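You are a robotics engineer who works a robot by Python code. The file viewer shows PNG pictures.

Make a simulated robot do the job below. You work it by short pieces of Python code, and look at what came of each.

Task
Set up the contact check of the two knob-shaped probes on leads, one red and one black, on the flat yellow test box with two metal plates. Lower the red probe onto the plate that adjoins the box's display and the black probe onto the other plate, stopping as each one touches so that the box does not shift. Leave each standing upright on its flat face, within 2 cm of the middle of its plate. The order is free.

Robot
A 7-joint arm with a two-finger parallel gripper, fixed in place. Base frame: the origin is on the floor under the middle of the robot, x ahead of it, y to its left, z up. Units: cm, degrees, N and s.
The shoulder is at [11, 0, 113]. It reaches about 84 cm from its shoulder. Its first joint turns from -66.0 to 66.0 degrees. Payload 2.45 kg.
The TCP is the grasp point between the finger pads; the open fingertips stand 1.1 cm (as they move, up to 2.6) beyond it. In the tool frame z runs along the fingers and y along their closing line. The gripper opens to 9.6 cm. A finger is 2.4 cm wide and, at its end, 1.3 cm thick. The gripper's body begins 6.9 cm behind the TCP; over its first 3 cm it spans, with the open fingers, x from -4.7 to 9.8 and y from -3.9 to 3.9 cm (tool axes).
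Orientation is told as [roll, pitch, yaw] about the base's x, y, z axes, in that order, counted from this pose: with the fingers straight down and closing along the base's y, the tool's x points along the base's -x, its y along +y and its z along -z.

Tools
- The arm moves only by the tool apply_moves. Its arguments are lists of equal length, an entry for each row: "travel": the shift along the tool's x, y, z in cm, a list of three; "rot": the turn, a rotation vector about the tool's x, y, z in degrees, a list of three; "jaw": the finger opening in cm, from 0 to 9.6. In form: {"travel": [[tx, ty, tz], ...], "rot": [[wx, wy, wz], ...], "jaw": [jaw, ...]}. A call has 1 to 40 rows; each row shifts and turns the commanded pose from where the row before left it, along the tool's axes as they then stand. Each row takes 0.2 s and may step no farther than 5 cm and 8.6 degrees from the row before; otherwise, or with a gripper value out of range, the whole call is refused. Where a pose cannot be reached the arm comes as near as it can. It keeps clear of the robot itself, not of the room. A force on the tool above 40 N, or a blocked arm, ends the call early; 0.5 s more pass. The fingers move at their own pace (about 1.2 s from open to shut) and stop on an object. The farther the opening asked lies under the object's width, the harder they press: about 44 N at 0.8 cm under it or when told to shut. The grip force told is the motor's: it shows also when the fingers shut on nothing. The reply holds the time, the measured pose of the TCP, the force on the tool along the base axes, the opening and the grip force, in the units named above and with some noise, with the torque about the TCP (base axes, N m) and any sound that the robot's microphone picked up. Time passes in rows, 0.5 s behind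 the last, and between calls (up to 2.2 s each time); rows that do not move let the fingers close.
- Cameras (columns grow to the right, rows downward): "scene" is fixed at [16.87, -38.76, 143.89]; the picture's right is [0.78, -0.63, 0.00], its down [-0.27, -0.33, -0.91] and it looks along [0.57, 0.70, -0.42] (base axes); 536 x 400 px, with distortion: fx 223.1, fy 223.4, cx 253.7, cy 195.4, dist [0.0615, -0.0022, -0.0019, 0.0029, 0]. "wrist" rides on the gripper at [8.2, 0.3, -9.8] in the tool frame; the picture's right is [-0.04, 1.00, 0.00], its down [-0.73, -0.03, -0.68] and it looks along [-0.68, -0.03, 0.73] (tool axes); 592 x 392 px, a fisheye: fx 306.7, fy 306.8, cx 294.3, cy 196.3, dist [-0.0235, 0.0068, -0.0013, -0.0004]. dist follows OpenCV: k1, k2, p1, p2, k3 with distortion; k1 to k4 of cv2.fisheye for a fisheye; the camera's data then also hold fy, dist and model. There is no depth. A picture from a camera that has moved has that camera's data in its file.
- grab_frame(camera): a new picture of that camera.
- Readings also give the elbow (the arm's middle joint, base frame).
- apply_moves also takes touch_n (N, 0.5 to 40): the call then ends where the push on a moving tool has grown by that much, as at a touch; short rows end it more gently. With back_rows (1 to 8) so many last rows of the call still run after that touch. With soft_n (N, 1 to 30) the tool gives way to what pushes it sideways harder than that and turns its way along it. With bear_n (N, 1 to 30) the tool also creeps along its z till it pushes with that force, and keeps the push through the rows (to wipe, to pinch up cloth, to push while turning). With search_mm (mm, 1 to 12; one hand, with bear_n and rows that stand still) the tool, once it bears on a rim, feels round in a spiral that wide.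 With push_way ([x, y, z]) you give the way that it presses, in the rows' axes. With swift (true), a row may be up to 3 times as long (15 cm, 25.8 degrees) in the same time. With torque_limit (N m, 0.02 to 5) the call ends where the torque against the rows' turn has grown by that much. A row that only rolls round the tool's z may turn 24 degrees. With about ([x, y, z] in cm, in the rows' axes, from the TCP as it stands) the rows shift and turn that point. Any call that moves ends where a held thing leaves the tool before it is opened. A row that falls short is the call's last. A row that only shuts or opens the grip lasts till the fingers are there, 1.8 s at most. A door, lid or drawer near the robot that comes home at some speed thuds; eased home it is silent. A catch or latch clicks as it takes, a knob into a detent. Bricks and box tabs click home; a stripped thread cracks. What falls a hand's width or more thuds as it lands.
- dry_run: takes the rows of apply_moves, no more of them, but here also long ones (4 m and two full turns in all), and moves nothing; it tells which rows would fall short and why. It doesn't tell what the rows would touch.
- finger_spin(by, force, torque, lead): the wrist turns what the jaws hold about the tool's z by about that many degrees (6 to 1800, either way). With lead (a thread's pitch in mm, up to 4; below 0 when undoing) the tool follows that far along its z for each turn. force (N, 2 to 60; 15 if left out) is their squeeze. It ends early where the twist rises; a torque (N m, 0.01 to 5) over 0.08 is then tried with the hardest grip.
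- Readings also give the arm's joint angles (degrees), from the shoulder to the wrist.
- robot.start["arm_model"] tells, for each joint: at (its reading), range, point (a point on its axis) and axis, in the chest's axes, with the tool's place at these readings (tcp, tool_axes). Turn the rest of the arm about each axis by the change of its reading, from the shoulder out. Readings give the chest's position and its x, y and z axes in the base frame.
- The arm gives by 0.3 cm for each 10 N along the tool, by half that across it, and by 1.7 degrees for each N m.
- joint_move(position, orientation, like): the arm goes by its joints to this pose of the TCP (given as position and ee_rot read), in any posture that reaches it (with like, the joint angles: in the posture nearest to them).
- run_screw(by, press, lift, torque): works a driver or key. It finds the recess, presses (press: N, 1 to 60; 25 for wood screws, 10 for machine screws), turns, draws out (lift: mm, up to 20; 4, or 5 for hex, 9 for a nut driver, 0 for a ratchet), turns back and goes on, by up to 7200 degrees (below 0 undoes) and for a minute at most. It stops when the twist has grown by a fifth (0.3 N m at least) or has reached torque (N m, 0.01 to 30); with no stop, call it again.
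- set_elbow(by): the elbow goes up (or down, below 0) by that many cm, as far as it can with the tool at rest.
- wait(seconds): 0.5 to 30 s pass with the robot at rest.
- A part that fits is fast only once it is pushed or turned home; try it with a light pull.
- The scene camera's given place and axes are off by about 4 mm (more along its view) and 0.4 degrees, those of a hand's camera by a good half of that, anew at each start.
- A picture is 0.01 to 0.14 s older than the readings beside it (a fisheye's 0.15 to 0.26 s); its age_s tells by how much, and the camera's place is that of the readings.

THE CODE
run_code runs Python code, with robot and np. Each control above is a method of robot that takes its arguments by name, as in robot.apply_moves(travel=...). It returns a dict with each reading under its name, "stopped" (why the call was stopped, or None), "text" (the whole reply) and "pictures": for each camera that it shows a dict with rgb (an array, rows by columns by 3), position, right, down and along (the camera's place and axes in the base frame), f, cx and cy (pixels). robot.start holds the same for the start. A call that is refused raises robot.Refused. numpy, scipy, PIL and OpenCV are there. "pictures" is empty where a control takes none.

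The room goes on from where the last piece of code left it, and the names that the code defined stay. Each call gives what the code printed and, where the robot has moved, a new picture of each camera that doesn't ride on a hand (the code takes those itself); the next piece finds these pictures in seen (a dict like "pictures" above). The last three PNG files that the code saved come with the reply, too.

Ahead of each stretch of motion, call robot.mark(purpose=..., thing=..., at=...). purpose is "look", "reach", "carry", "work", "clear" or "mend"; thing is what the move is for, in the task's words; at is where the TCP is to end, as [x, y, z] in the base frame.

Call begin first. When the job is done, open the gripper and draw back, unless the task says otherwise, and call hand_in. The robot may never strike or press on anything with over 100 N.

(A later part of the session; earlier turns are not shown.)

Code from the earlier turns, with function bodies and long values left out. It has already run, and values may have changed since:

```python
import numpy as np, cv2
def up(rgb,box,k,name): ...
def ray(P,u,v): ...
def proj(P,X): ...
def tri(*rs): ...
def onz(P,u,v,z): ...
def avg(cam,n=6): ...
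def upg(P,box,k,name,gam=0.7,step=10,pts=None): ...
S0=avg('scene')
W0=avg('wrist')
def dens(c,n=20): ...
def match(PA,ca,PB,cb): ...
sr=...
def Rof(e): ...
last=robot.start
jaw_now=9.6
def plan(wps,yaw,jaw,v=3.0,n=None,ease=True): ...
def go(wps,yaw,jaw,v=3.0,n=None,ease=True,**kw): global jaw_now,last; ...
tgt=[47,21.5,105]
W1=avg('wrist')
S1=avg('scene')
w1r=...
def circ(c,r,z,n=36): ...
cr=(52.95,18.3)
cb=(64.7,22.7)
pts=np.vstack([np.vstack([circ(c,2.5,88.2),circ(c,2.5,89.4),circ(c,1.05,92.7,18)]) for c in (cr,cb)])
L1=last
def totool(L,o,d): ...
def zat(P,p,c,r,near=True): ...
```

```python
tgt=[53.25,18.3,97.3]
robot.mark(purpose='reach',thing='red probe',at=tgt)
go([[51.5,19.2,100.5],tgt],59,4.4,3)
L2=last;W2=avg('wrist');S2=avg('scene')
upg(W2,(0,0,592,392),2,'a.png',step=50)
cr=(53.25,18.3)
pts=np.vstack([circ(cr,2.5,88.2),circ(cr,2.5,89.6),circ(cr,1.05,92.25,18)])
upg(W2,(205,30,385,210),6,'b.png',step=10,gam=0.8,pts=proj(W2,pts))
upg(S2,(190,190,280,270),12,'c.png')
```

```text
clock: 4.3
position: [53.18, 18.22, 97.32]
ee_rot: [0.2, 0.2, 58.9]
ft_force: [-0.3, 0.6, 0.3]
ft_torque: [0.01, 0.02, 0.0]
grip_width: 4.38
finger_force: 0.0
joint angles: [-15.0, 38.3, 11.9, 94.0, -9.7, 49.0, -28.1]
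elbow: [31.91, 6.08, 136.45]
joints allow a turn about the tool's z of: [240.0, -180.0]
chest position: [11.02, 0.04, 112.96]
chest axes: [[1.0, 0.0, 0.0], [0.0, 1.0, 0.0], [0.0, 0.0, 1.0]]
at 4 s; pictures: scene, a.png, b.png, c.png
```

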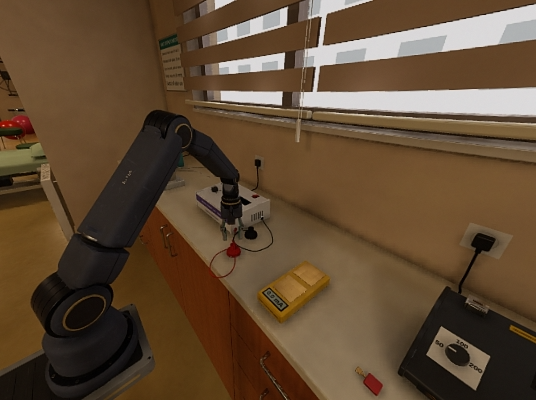

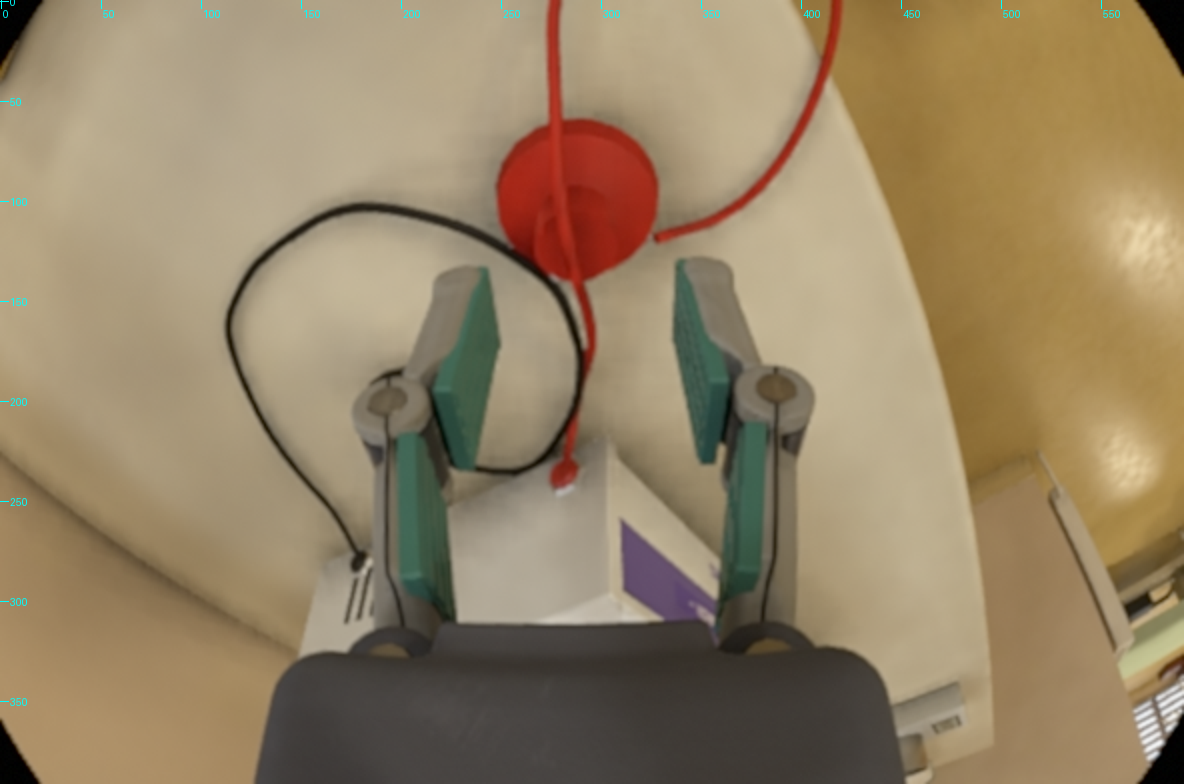

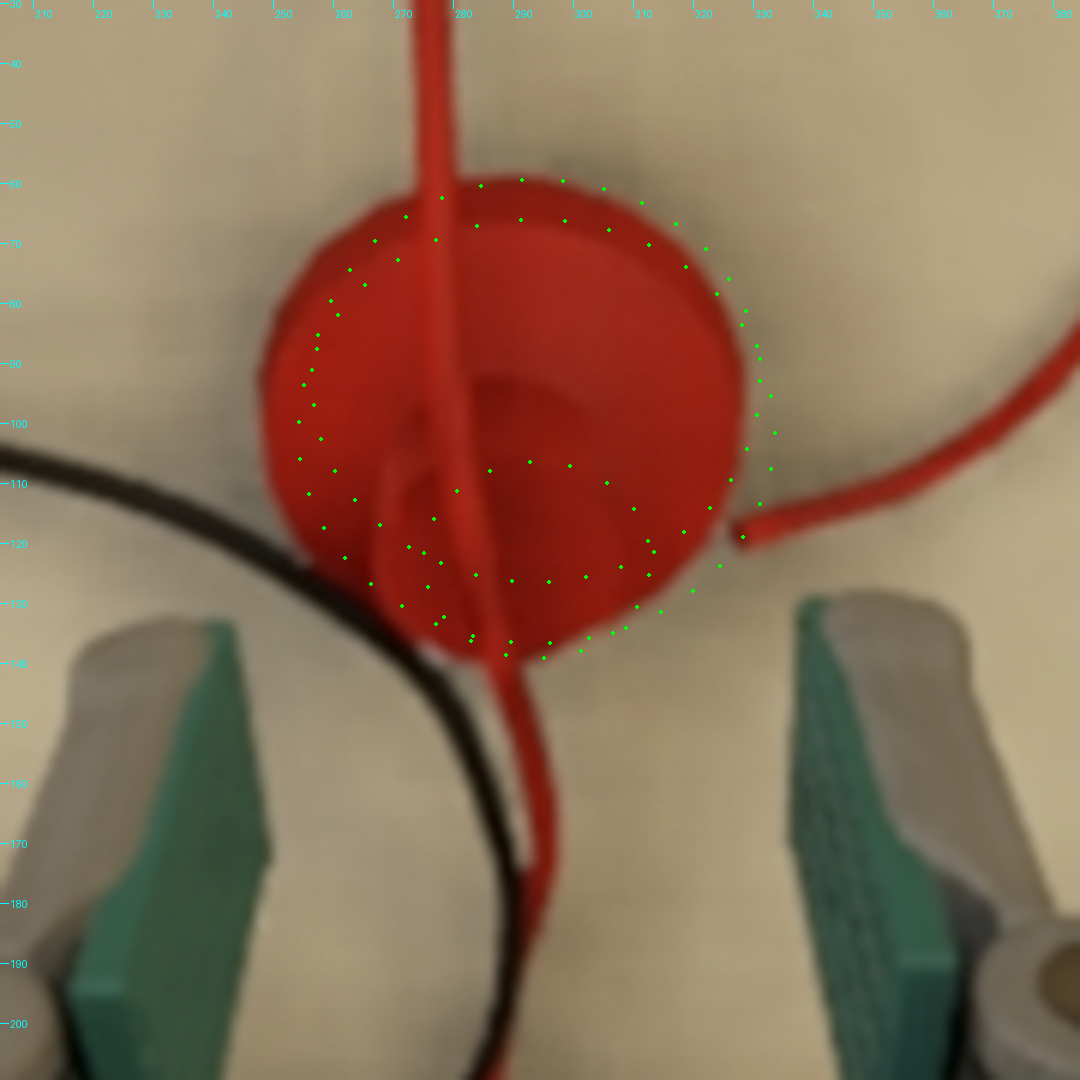

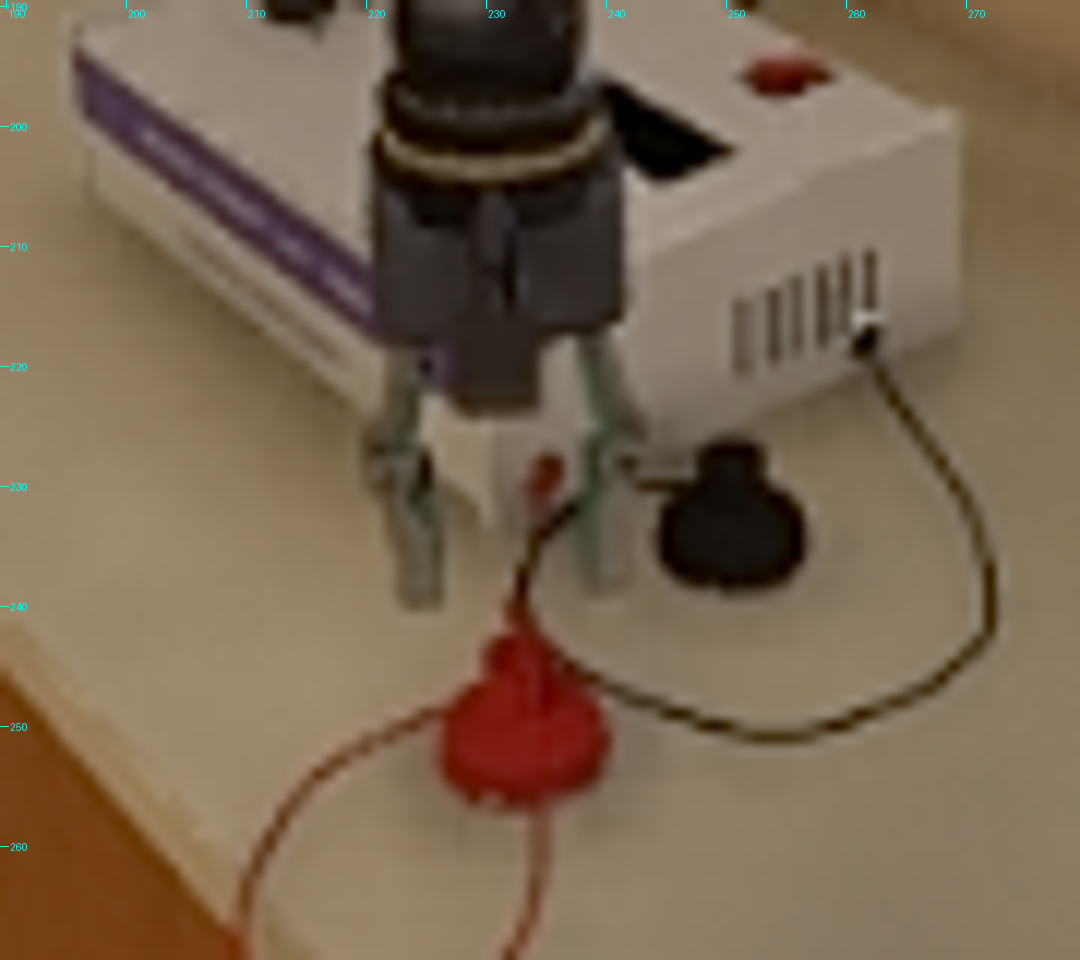

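```python
def pairfit(L,P,pl,pr,wd):
    o,dl=totool(L,*ray(P,*pl));_,dr=totool(L,*ray(P,*pr))
    t=np.linalg.lstsq(np.c_[dr,-dl],np.array([0,wd,0]),rcond=None)[0]
    return (o+dl*t[1]).round(2),(o+dr*t[0]).round(2)
print(pairfit(robot.start,W0,(183,154),(401,146.5),9.6),pairfit(robot.start,W0,(195.5,192),(392.5,185),9.6))
print(pairfit(L2,W2,(243.3,133.5),(337.5,129.3),4.38),pairfit(L2,W2,(250,172),(335.5,169),4.38))
from scipy.optimize import least_squares
def fitc(obs,x0):
    def res(x):
        return [np.hypot(*(onz(P,*p,x[2])[:2]-x[:2]))-x[3] for P,ps in obs for p in ps]
    r=least_squares(res,x0);return r.x.round(2),np.abs(r.fun).max().round(2)
o1=(W1,[(222,79.3),(232,80.5),(242,84.5),(250,92),(254.5,102),(252,115),(245,123),(238,127),(211,82.5),(201,103),(204,114)])
o2=(W2,[(288,66),(302,68),(315,75),(324,86),(328,100),(323,120),(313,129),(268,70.5),(256,80),(248.5,100),(251,114)])
o0=(W0,[(222,182),(210.3,192),(213,198),(232,201.5),(236.5,194),(232,185.5),(214,184)])
print('rim',fitc([o1,o2],[53.3,18.2,89.6,2.5]),fitc([o0,o1,o2],[53.3,18.2,89.6,2.5]))
c=fitc([o0,o1,o2],[53.3,18.2,89.6,2.5])[0]
print(zat(W2,(289,58.7),c[:2],c[3]),zat(W2,(288,92),c[:2],1.1),zat(W2,(287,140),c[:2],1.1,False))
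print('stem width',np.linalg.norm(onz(W2,266.5,122,92.2)-onz(W2,308,122,92.2)),(onz(W2,266.5,123,92.2)+onz(W2,308,123,92.2))/2)
match(W2,[(205,105),(230,113),(250,122),(265,133),(278,145),(288,168)],W1,[(147,160),(155,143),(170,130),(190,125.5),(210,127),(228,132),(245,144),(258,157),(270,178),(273,195)])
```

```text
(array([ 1.  , -5.  ,  0.92]), array([1.01, 4.6 , 0.92])) (array([-1.31, -5.  ,  0.96]), array([-1.27,  4.6 ,  1.  ]))
(array([ 0.99, -2.36,  2.33]), array([1.03, 2.02, 2.35])) (array([-1.37, -2.35,  2.4 ]), array([-1.35,  2.03,  2.41]))
rim (array([53.64, 18.24, 89.21,  2.57]), np.float64(0.1)) (array([53.62, 18.22, 89.07,  2.56]), np.float64(0.25))
87.77 90.02 92.03
stem width 2.305310876919781 [53.56279996 18.08757753 92.2       ]
(205, 105) [([58.5, 15.3, 88.6], np.float64(0.0), 2), ([61.5, 16.5, 82.9], np.float64(0.0), 3)]
(230, 113) [([55.5, 15.6, 92.9], np.float64(0.0), 2), ([57.1, 16.6, 89.4], np.float64(0.0), 3)]
(250, 122) [([53.4, 15.3, 96.5], np.float64(0.0), 2), ([56.0, 17.5, 90.5], np.float64(0.0), 3)]
(265, 133) [([52.3, 15.1, 98.6], np.float64(0.0), 1), ([55.7, 18.7, 90.4], np.float64(0.0), 4)]
(278, 145) [([51.7, 15.1, 99.9], np.float64(0.01), 1), ([55.5, 19.9, 90.5], np.float64(0.01), 5)]
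(288, 168) [([51.2, 15.0, 101.4], np.float64(0.01), 1), ([56.1, 21.9, 90.4], np.float64(0.01), 6)]
at 4 s; pictures: none, as the robot has not moved
```

```python
tgt=[53.37,18.11,93.1]
robot.mark(purpose='reach',thing='red probe',at=tgt)
r=go([tgt],59,3.6,1.5,touch_n=5)
def grip(j,n=1):
    global last,jaw_now
    last=robot.apply_moves(travel=[[0,0,0]]*n,rot=[[0,0,0]]*n,jaw=[j]*n);jaw_now=j;print(last['text']);return last
if not r['stopped']: grip(1.5)
L3=last;W3=avg('wrist');S3=avg('scene')
upg(W3,(190,50,400,240),5,'b.png',step=10,gam=0.8)
upg(S3,(190,200,280,285),11,'c.png')
```

```text
clock: 6.7
position: [53.5, 18.04, 93.99]
ee_rot: [-0.2, -0.1, 59.0]
ft_force: [1.2, -0.1, -0.2]
ft_torque: [-0.02, 0.03, -0.01]
grip_width: 3.62
finger_force: 0.1
joint angles: [-15.3, 42.1, 11.0, 94.5, -10.8, 44.2, -27.6]
elbow: [33.73, 6.7, 134.91]
joints allow a turn about the tool's z of: [250.0, -180.0]
chest position: [11.02, 0.04, 112.96]
chest axes: [[1.0, 0.0, 0.0], [0.0, 1.0, 0.0], [0.0, 0.0, 1.0]]
stopped in row 5: the force on the tool changed by as much as was asked; the commanded pose now lies on the row's line, as far along as the tool got
at 7 s; pictures: scene, b.png, c.png
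```

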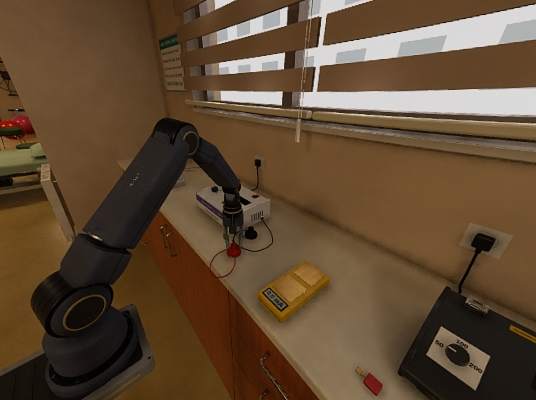

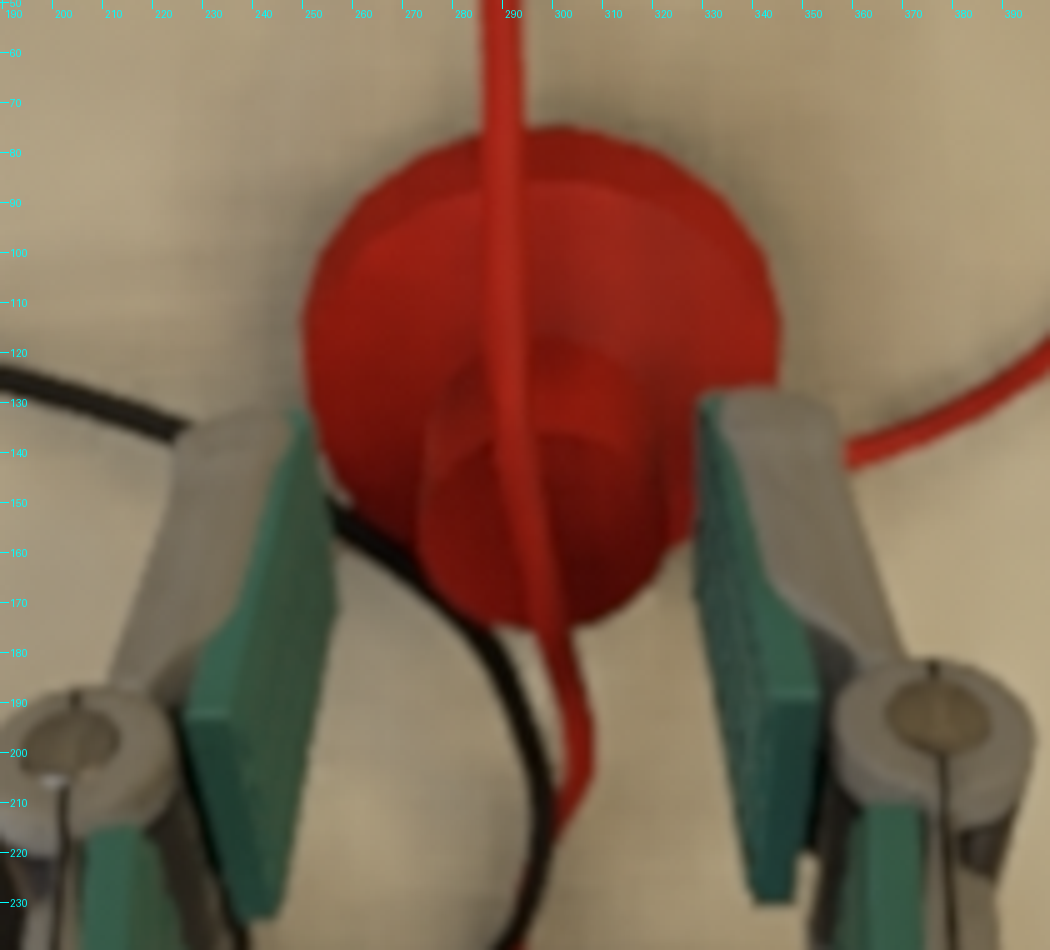

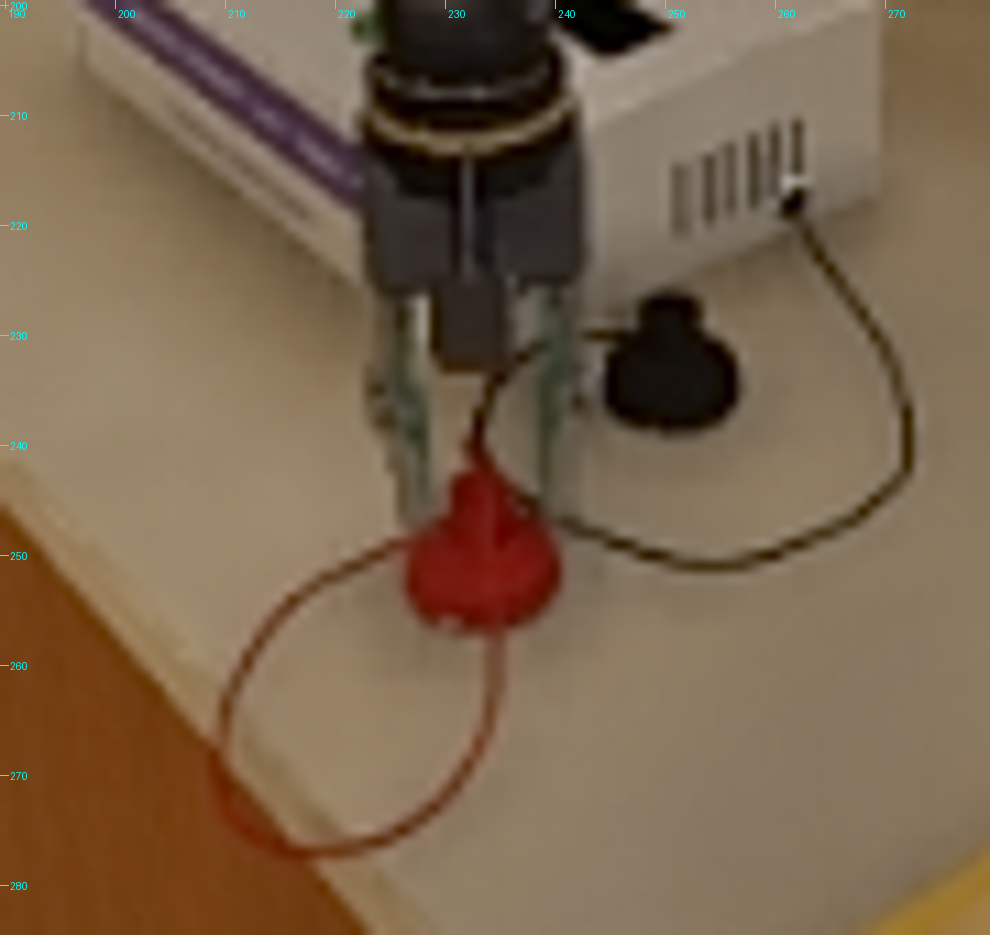

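```python
print(pairfit(L3,W3,(251,131.5),(329,128.5),3.62),pairfit(L3,W3,(257.5,171),(328,168),3.62))
o3=(W3,[(298,85.5),(314,88),(328,95),(339,105),(345.5,120),(280,88),(265,96),(255,108),(250.5,122),(253,138)])
for ob in ([o1,o2,o3],[o2,o3],[o1,o3]): print(fitc(ob,[53.3,18.2,89.6,2.5]))
c=fitc([o1,o2,o3],[53.3,18.2,89.6,2.5])[0]
t3=(W3,[(300,136),(314,141),(323,155),(317,169),(298,176),(280,170),(273.3,157),(280,142)])
for z in (91.8,92.2,92.6,93):
    q=np.array([onz(W3,*p,z) for p in t3[1]]);r_=least_squares(lambda x:np.hypot(*(q[:,:2]-x[:2]).T)-x[2],[53,18,1]);print(z,r_.x.round(2))
for z in (89,89.3,89.6,90):
    q=np.array([onz(W3,*p,z) for p in o3[1]]);r_=least_squares(lambda x:np.hypot(*(q[:,:2]-x[:2]).T)-x[2],[53,18,1]);print(z,r_.x.round(2))
print(zat(W3,(300,74.5),c[:2],c[3]),zat(W3,(299,117.5),c[:2],1.15))
D=dict(S3);D['rgb']=np.clip(128+3*(S3['rgb']-S0['rgb']),0,255);upg(D,(190,200,280,285),10,'a.png',gam=1)
upg(S3,(100,100,300,290),5,'b.png',step=20)
upg(W3,(235,105,365,195),8,'c.png',gam=0.6)
```

```text
(array([ 0.88, -2.1 ,  2.39]), array([0.88, 1.52, 2.39])) (array([-1.55, -2.08,  2.49]), array([-1.52,  1.54,  2.51]))
(array([53.6 , 18.25, 89.36,  2.54]), np.float64(0.14))
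(array([52.97, 17.31, 91.65,  2.21]), np.float64(0.06))
(array([53.55, 18.25, 89.48,  2.53]), np.float64(0.16))
91.8 [53.76 18.53  1.2 ]
92.2 [53.61 18.29  1.16]
92.6 [53.45 18.05  1.12]
93 [53.3  17.81  1.08]
89 [53.78 18.6   2.67]
89.3 [53.69 18.45  2.61]
89.6 [53.6  18.3   2.56]
90 [53.47 18.11  2.49]
88.07 90.5
at 7 s; pictures: a.png, b.png, c.png
```

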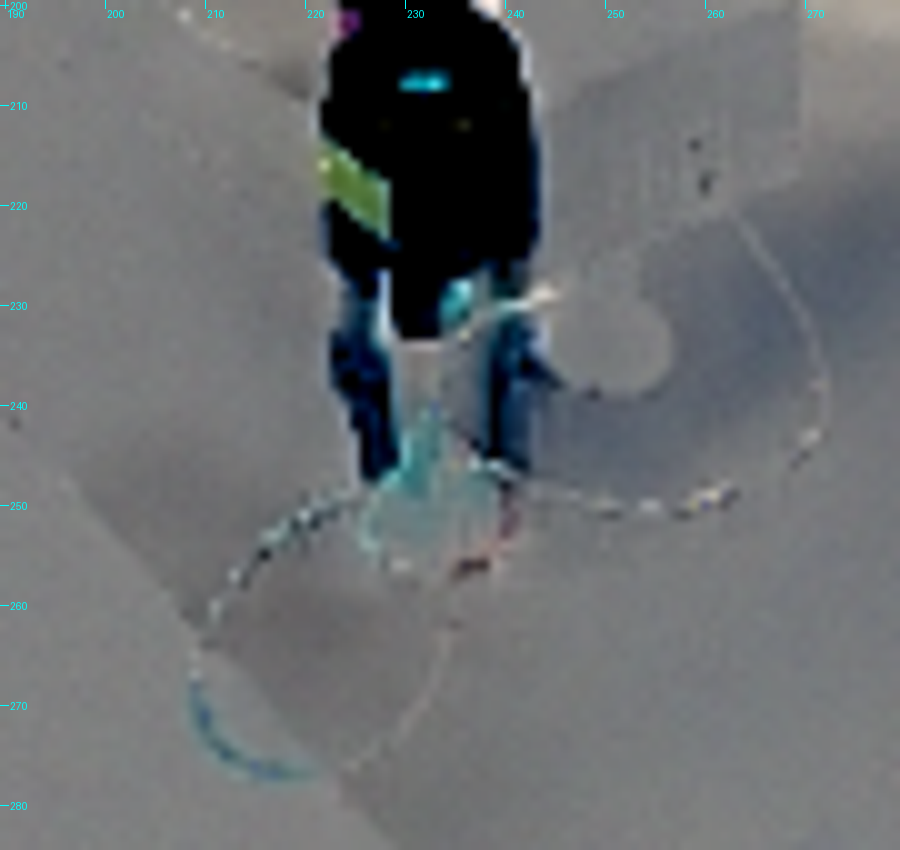

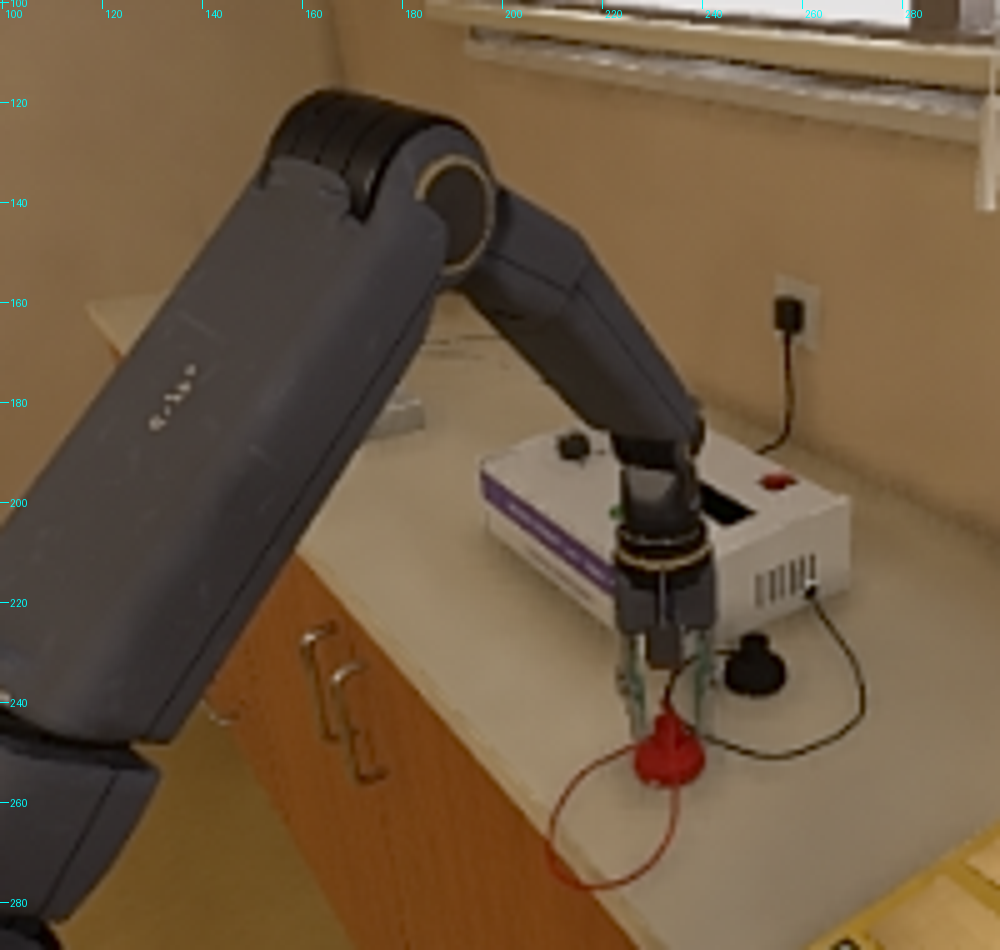

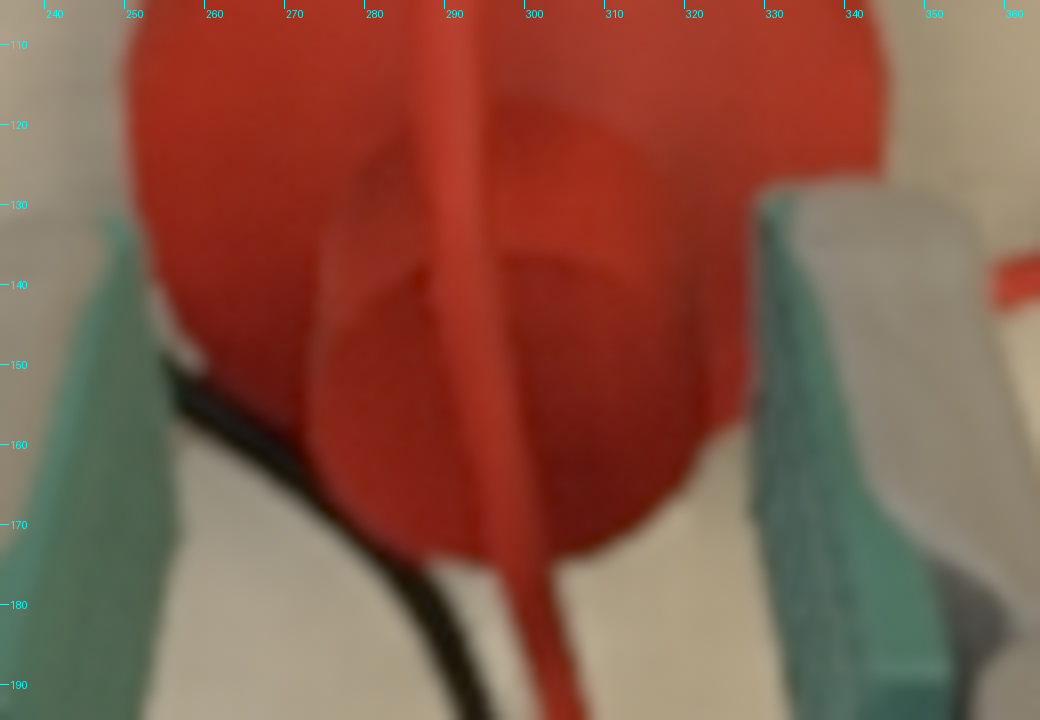

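```python
W3b=avg('wrist');S3b=avg('scene')
print({k:v for k,v in W3b.items() if k!='rgb'});print({k:v for k,v in W3.items() if k!='rgb'});print({k:v for k,v in W2.items() if k!='rgb'})
upg(W3b,(190,50,400,240),5,'b.png',step=10,gam=0.8)
R=Rof(L3['ee_rot']);p=np.array(L3['position'])
tips=[p+R@np.array([x,y,2.45]) for x in (1.2,) for y in (-3.1,-1.8,1.8,3.1)]
cr=(53.37,18.15)
pts=np.vstack([tips,circ(cr,2.55,88.05,18),circ(cr,1.15,92.25,10)])
upg(S3b,(213,225,253,262),24,'c.png',step=5,pts=proj(S3b,pts))
```

```text
{'position': array([ 49.14,  11.28, 103.88]), 'right': array([-0.8345,  0.5509, -0.0033]), 'down': array([0.4025, 0.6138, 0.6791]), 'along': array([ 0.3762,  0.5655, -0.734 ]), 'f': 306.7, 'cx': 294.3, 'cy': 196.3, 'fy': 306.8, 'dist': array([-0.0235,  0.0068, -0.0013, -0.0004]), 'model': 'fisheye', 'age_s': 0.221}
{'position': array([ 49.14,  11.28, 103.88]), 'right': array([-0.8345,  0.5509, -0.0033]), 'down': array([0.4025, 0.6138, 0.6791]), 'along': array([ 0.3762,  0.5655, -0.734 ]), 'f': 306.7, 'cx': 294.3, 'cy': 196.3, 'fy': 306.8, 'dist': array([-0.0235,  0.0068, -0.0013, -0.0004]), 'model': 'fisheye', 'age_s': 0.221}
{'position': array([ 48.7 ,  11.35, 107.24]), 'right': array([-0.8346,  0.5508,  0.0031]), 'down': array([0.407 , 0.6129, 0.6773]), 'along': array([ 0.3712,  0.5665, -0.7357]), 'f': 306.7, 'cx': 294.3, 'cy': 196.3, 'fy': 306.8, 'dist': array([-0.0235,  0.0068, -0.0013, -0.0004]), 'model': 'fisheye', 'age_s': 0.232}
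at 7 s; pictures: b.png, c.png
```

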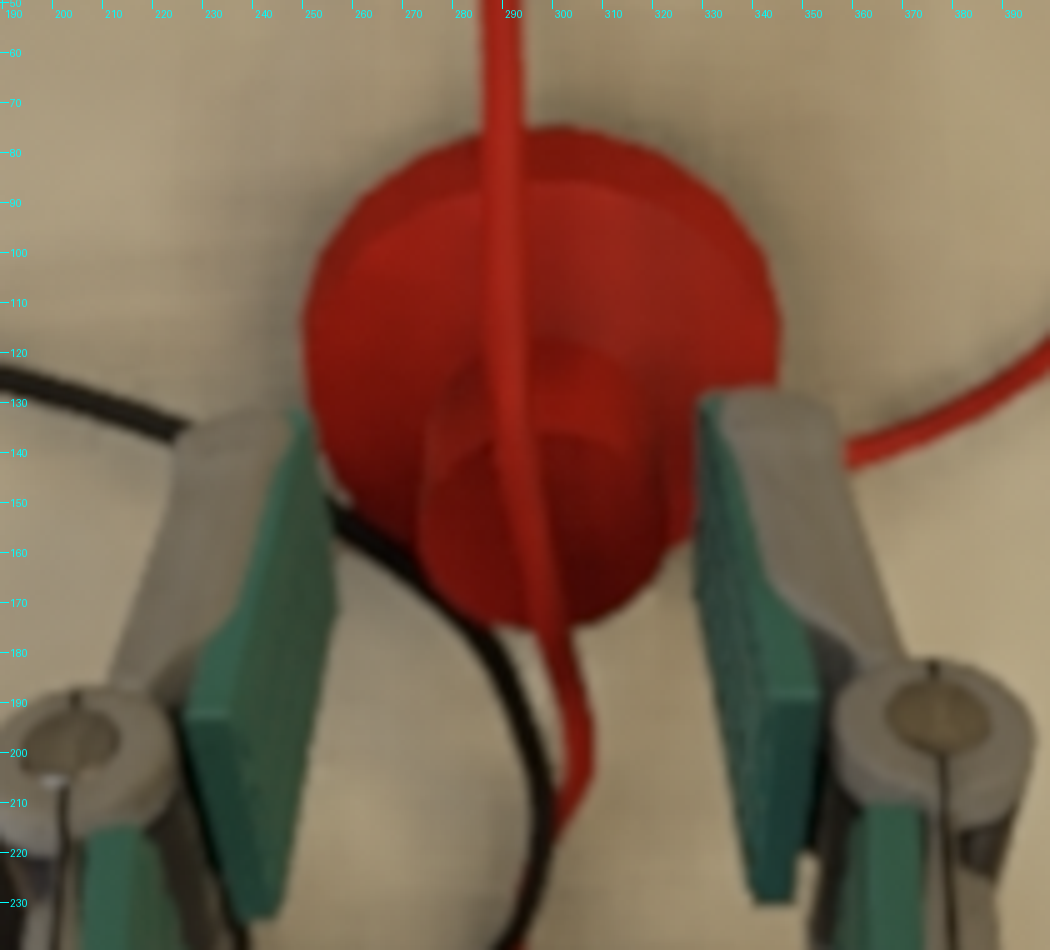

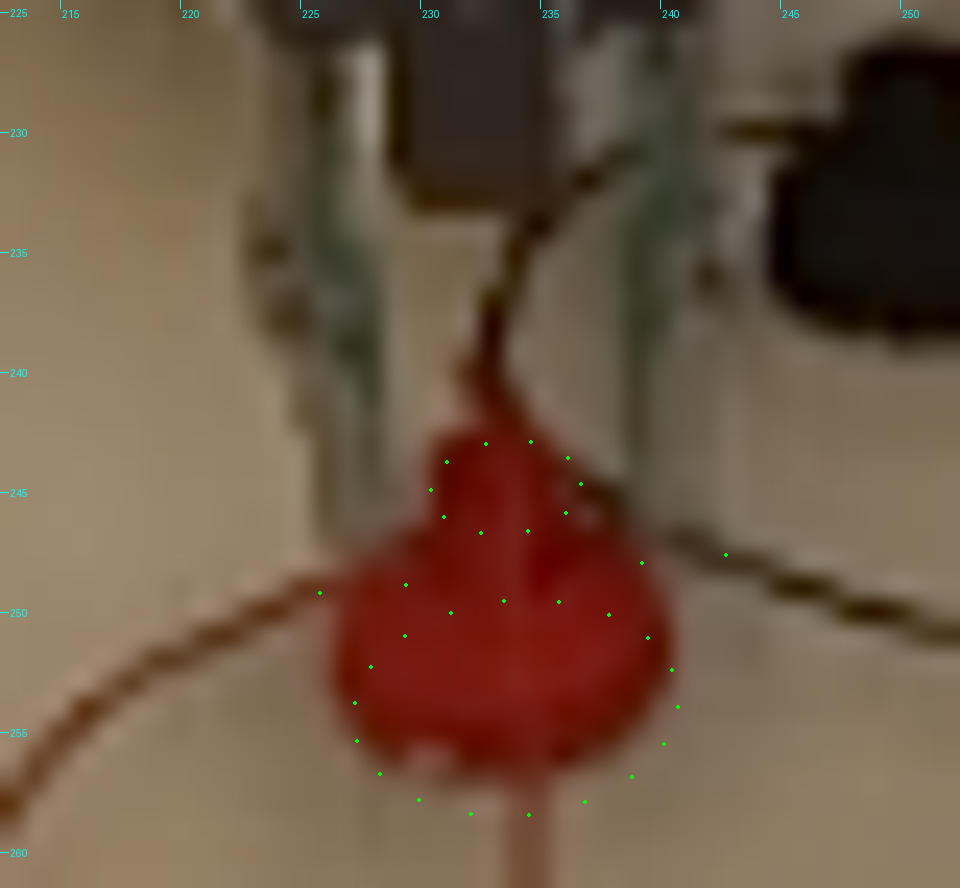

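```python
np.set_printoptions(linewidth=200,suppress=True)
for nm,P in [('S0',S0),('S1',S1),('S2',S2),('S3',S3),('S3b',S3b)]:
    g=P['rgb'][...,1]
    row=g[251:255,222:245].mean(0);col=g[252:262,230:233].mean(1);col2=g[252:262,236:238].mean(1)
    print(nm,row.round().astype(int),col.round().astype(int),col2.round().astype(int))
```

```text
S0 [73 77 74 70 44 10  9 10 10 10 10 10 12  8 10  8  7  8 29 71 74 76 78] [10 11 10  6 24 44 78 82 84 86] [11 11  6  8 38 71 81 83 85 87]
S1 [73 76 74 69 44 10  9  9 10 10 10 10 11  8  9  7  7  8 31 71 74 76 77] [10 11 10  6 24 44 79 80 83 85] [ 9 10  5  8 36 70 80 83 84 86]
S2 [72 75 72 68 44 10  9  9 10 10 10 10 10  7 10  8  7  8 32 71 75 76 78] [10 11  9  6 25 44 77 79 82 84] [10 10  6  8 37 68 82 83 85 87]
S3 [66 70 74 69 52 12  9  9  9  9  9  9 11  9  7  9  7  7 20 64 73 73 73] [10  9  9  6 27 42 73 77 79 82] [ 9 10  5  7 14 60 79 80 81 84]
S3b [66 70 74 70 52 12  9  9  9  9  9  9 11  9  7  9  7  7 20 64 72 73 73] [10  9  9  6 27 42 73 77 79 82] [10 10  5  7 14 60 79 80 81 84]
at 7 s; pictures: none, as the robot has not moved
```

```python
robot.mark(purpose='reach',thing='red probe',at=[53.3,18.15,94.0])
last=robot.apply_moves(travel=[[0,0.22,0],[0,0,0]],rot=[[0,0,0]]*2,jaw=[3.2,1.5]);jaw_now=1.5;print(last['text'])
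L4=last;W4=avg('wrist');S4=avg('scene')
upg(W4,(190,50,400,240),5,'b.png',step=10,gam=0.8)
upg(S4,(213,225,253,262),24,'c.png',step=5)
```

```text
clock: 7.7
position: [53.21, 18.2, 94.09]
ee_rot: [-0.2, -0.1, 59.0]
ft_force: [0.2, 0.2, 0.8]
ft_torque: [0.01, 0.01, 0.03]
grip_width: 2.95
finger_force: 34.8
joint angles: [-15.5, 41.9, 11.0, 95.1, -10.8, 43.9, -27.3]
elbow: [33.19, 6.77, 134.92]
joints allow a turn about the tool's z of: [250.0, -180.0]
chest position: [11.02, 0.04, 112.96]
chest axes: [[1.0, 0.0, 0.0], [0.0, 1.0, 0.0], [0.0, 0.0, 1.0]]
at 8 s; pictures: scene, b.png, c.png
```

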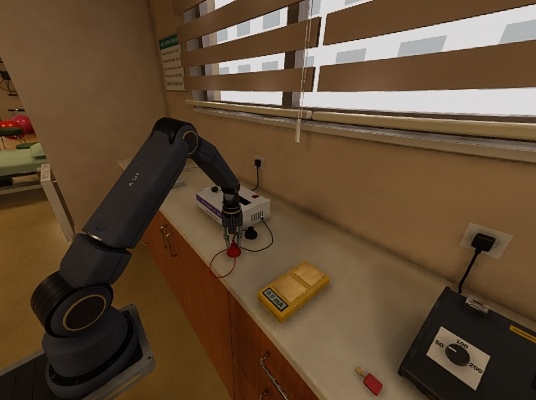

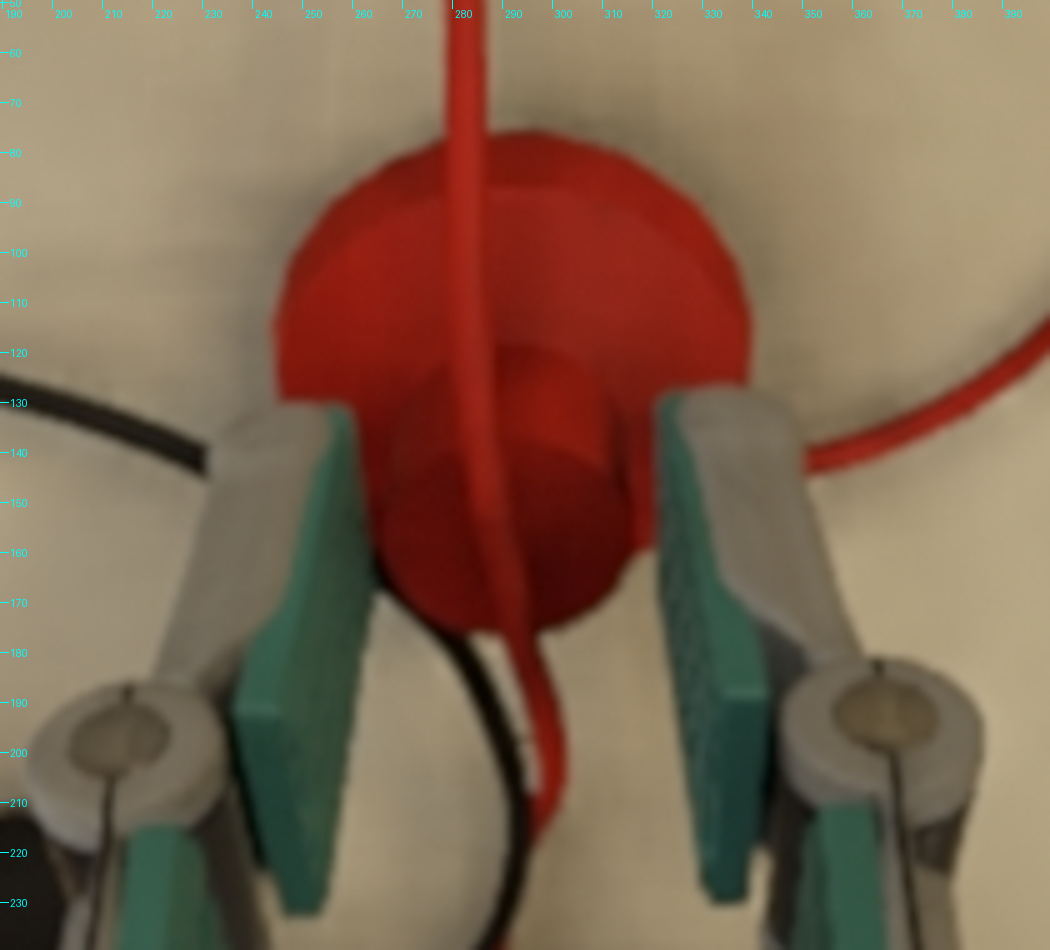

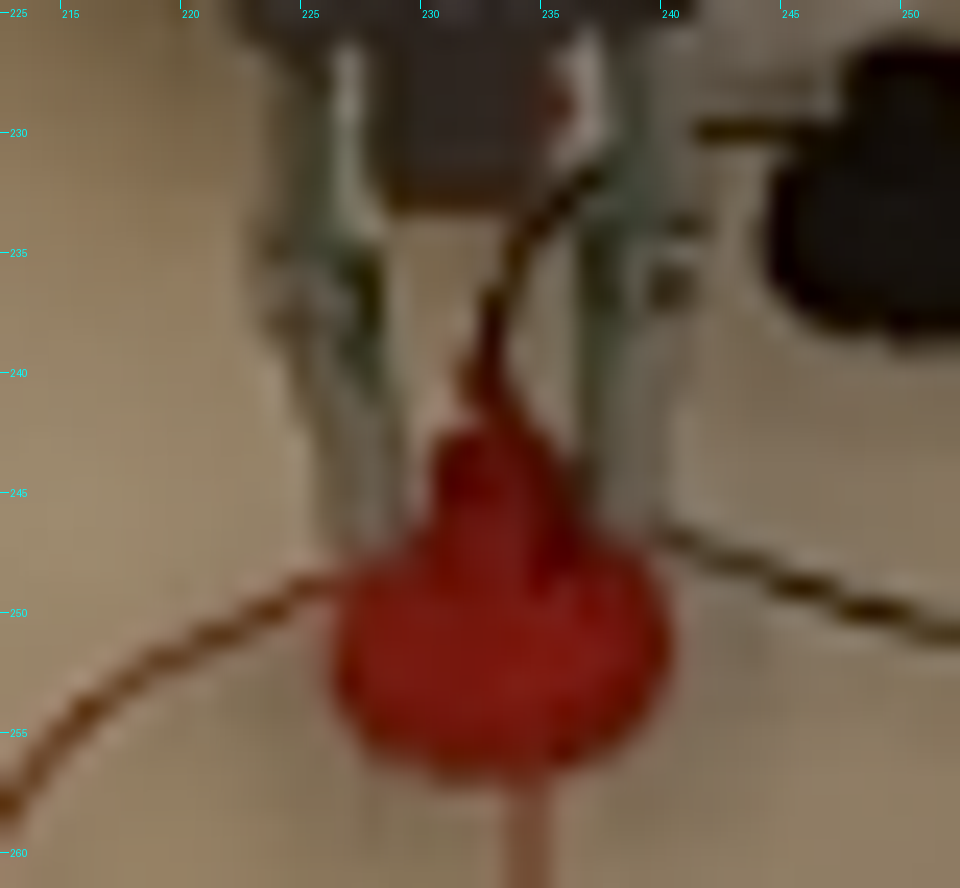

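```python
last=robot.wait(seconds=1.0);print(last['text'])
L5=last;W5=avg('wrist')
upg(W5,(190,50,400,240),5,'b.png',step=10,gam=0.8)
```

```text
clock: 8.7
position: [53.22, 18.2, 94.09]
ee_rot: [-0.2, -0.1, 59.0]
ft_force: [-1.0, -0.2, 0.1]
mean force: [-0.21, 0.21, 0.13]
ft_torque: [0.01, -0.01, -0.02]
grip_width: 2.95
finger_force: 44.0
joint angles: [-15.5, 41.9, 11.0, 95.1, -10.8, 43.9, -27.3]
elbow: [33.19, 6.77, 134.92]
chest position: [11.02, 0.04, 112.96]
chest axes: [[1.0, 0.0, 0.0], [0.0, 1.0, 0.0], [0.0, 0.0, 1.0]]
at 9 s; pictures: scene, b.png
```

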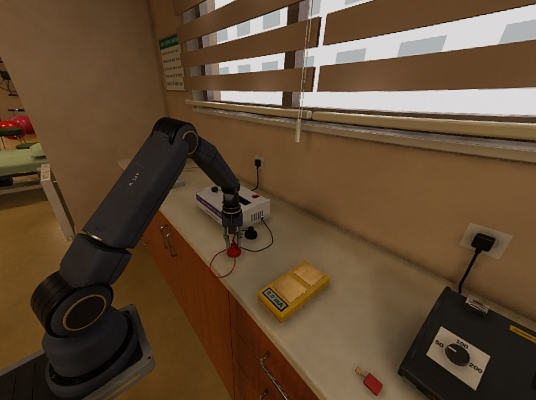

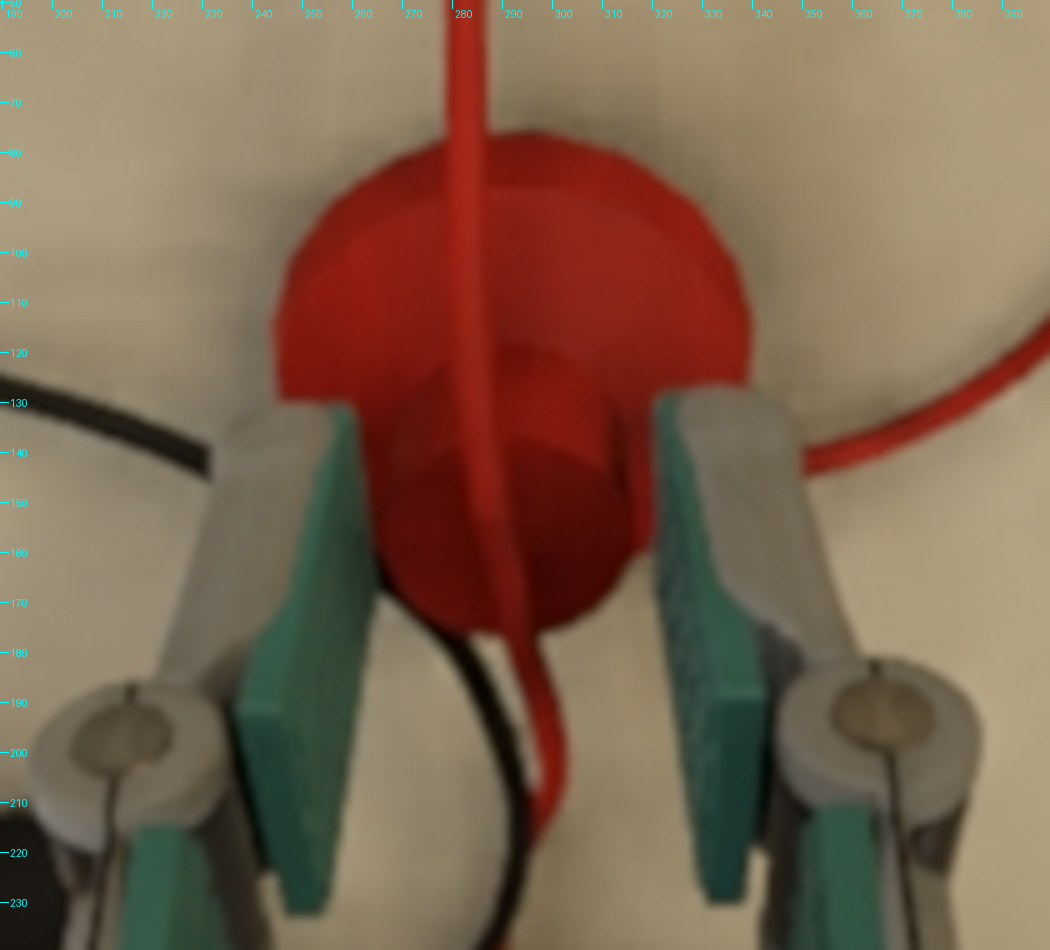

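```python
tgt=[53.3,15.5,98.3]
robot.mark(purpose='carry',thing='red probe',at=tgt)
go([[53.2,17.9,96.2],tgt],59,1.5,1.5)
L6=last;W6=avg('wrist');S6=avg('scene')
upg(W6,(0,0,592,392),2,'a.png',step=50)
upg(S6,(190,200,290,290),10,'c.png')
```

```text
clock: 10.2
position: [53.33, 15.6, 98.01]
ee_rot: [-0.2, -0.1, 59.0]
ft_force: [0.0, 1.2, -1.2]
ft_torque: [0.04, 0.0, 0.0]
grip_width: 2.95
finger_force: 44.0
joint angles: [-11.6, 36.1, 12.0, 96.4, -9.6, 48.3, -31.2]
elbow: [31.7, 4.83, 137.27]
joints allow a turn about the tool's z of: [250.0, -180.0]
chest position: [11.02, 0.04, 112.96]
chest axes: [[1.0, 0.0, 0.0], [0.0, 1.0, 0.0], [0.0, 0.0, 1.0]]
at 10 s; pictures: scene, a.png, c.png
```

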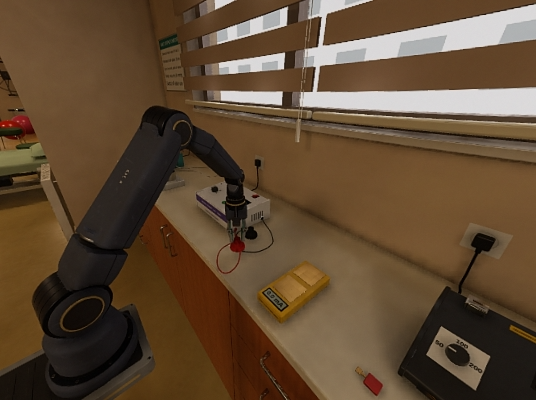

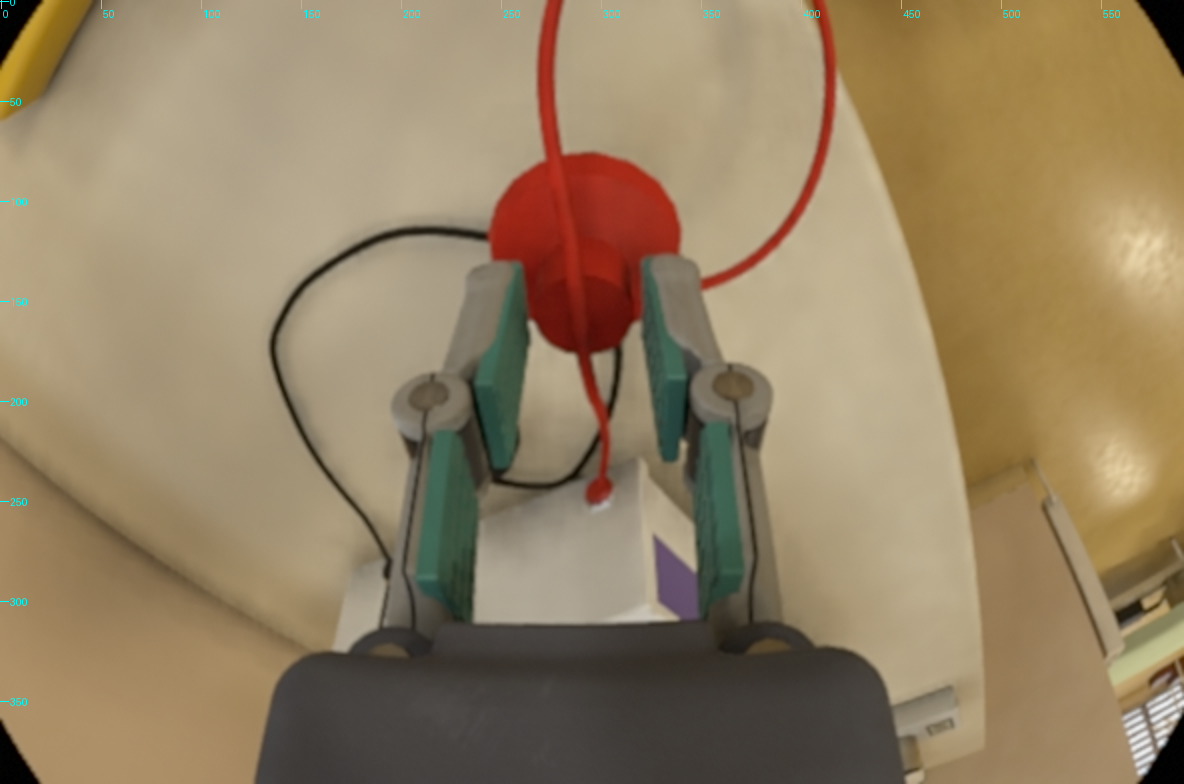

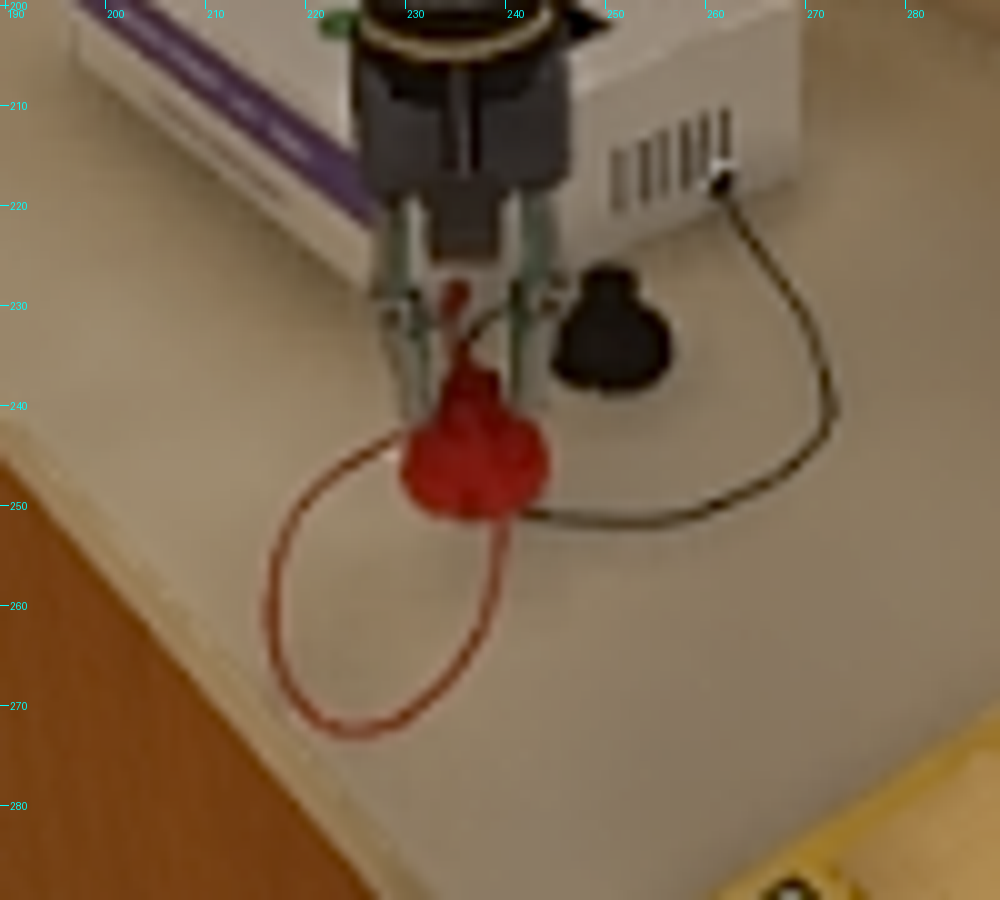

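```python
for p in [(33,15),(25.5,77),(24,93),(24.5,140)]: print(onz(W1,*p,91.1).round(2))
tgt=[55.1,-3.0,99.4]
robot.mark(purpose='carry',thing='red probe',at=tgt)
go([[54.1,7,99.4],tgt],59,1.5,2.2)
L7=last;W7=avg('wrist');S7=avg('scene')
upg(W7,(0,0,592,392),2,'a.png',step=50)
upg(S7,(210,200,340,330),8,'c.png')
```

```text
[52.21 -4.14 91.1 ]
[59.32 -4.06 91.1 ]
[61.43 -4.15 91.1 ]
[68.37 -4.05 91.1 ]
clock: 13.3
position: [55.22, -2.89, 99.42]
ee_rot: [-0.1, 0.3, 58.9]
ft_force: [0.2, 0.3, -0.8]
ft_torque: [0.03, -0.02, 0.04]
grip_width: 2.95
finger_force: 44.1
joint angles: [11.7, 33.7, 10.9, 97.4, -8.2, 49.8, -56.2]
elbow: [30.82, -3.62, 138.16]
joints allow a turn about the tool's z of: [280.0, -150.0]
chest position: [11.02, 0.04, 112.96]
chest axes: [[1.0, 0.0, 0.0], [0.0, 1.0, 0.0], [0.0, 0.0, 1.0]]
at 13 s; pictures: scene, a.png, c.png
```

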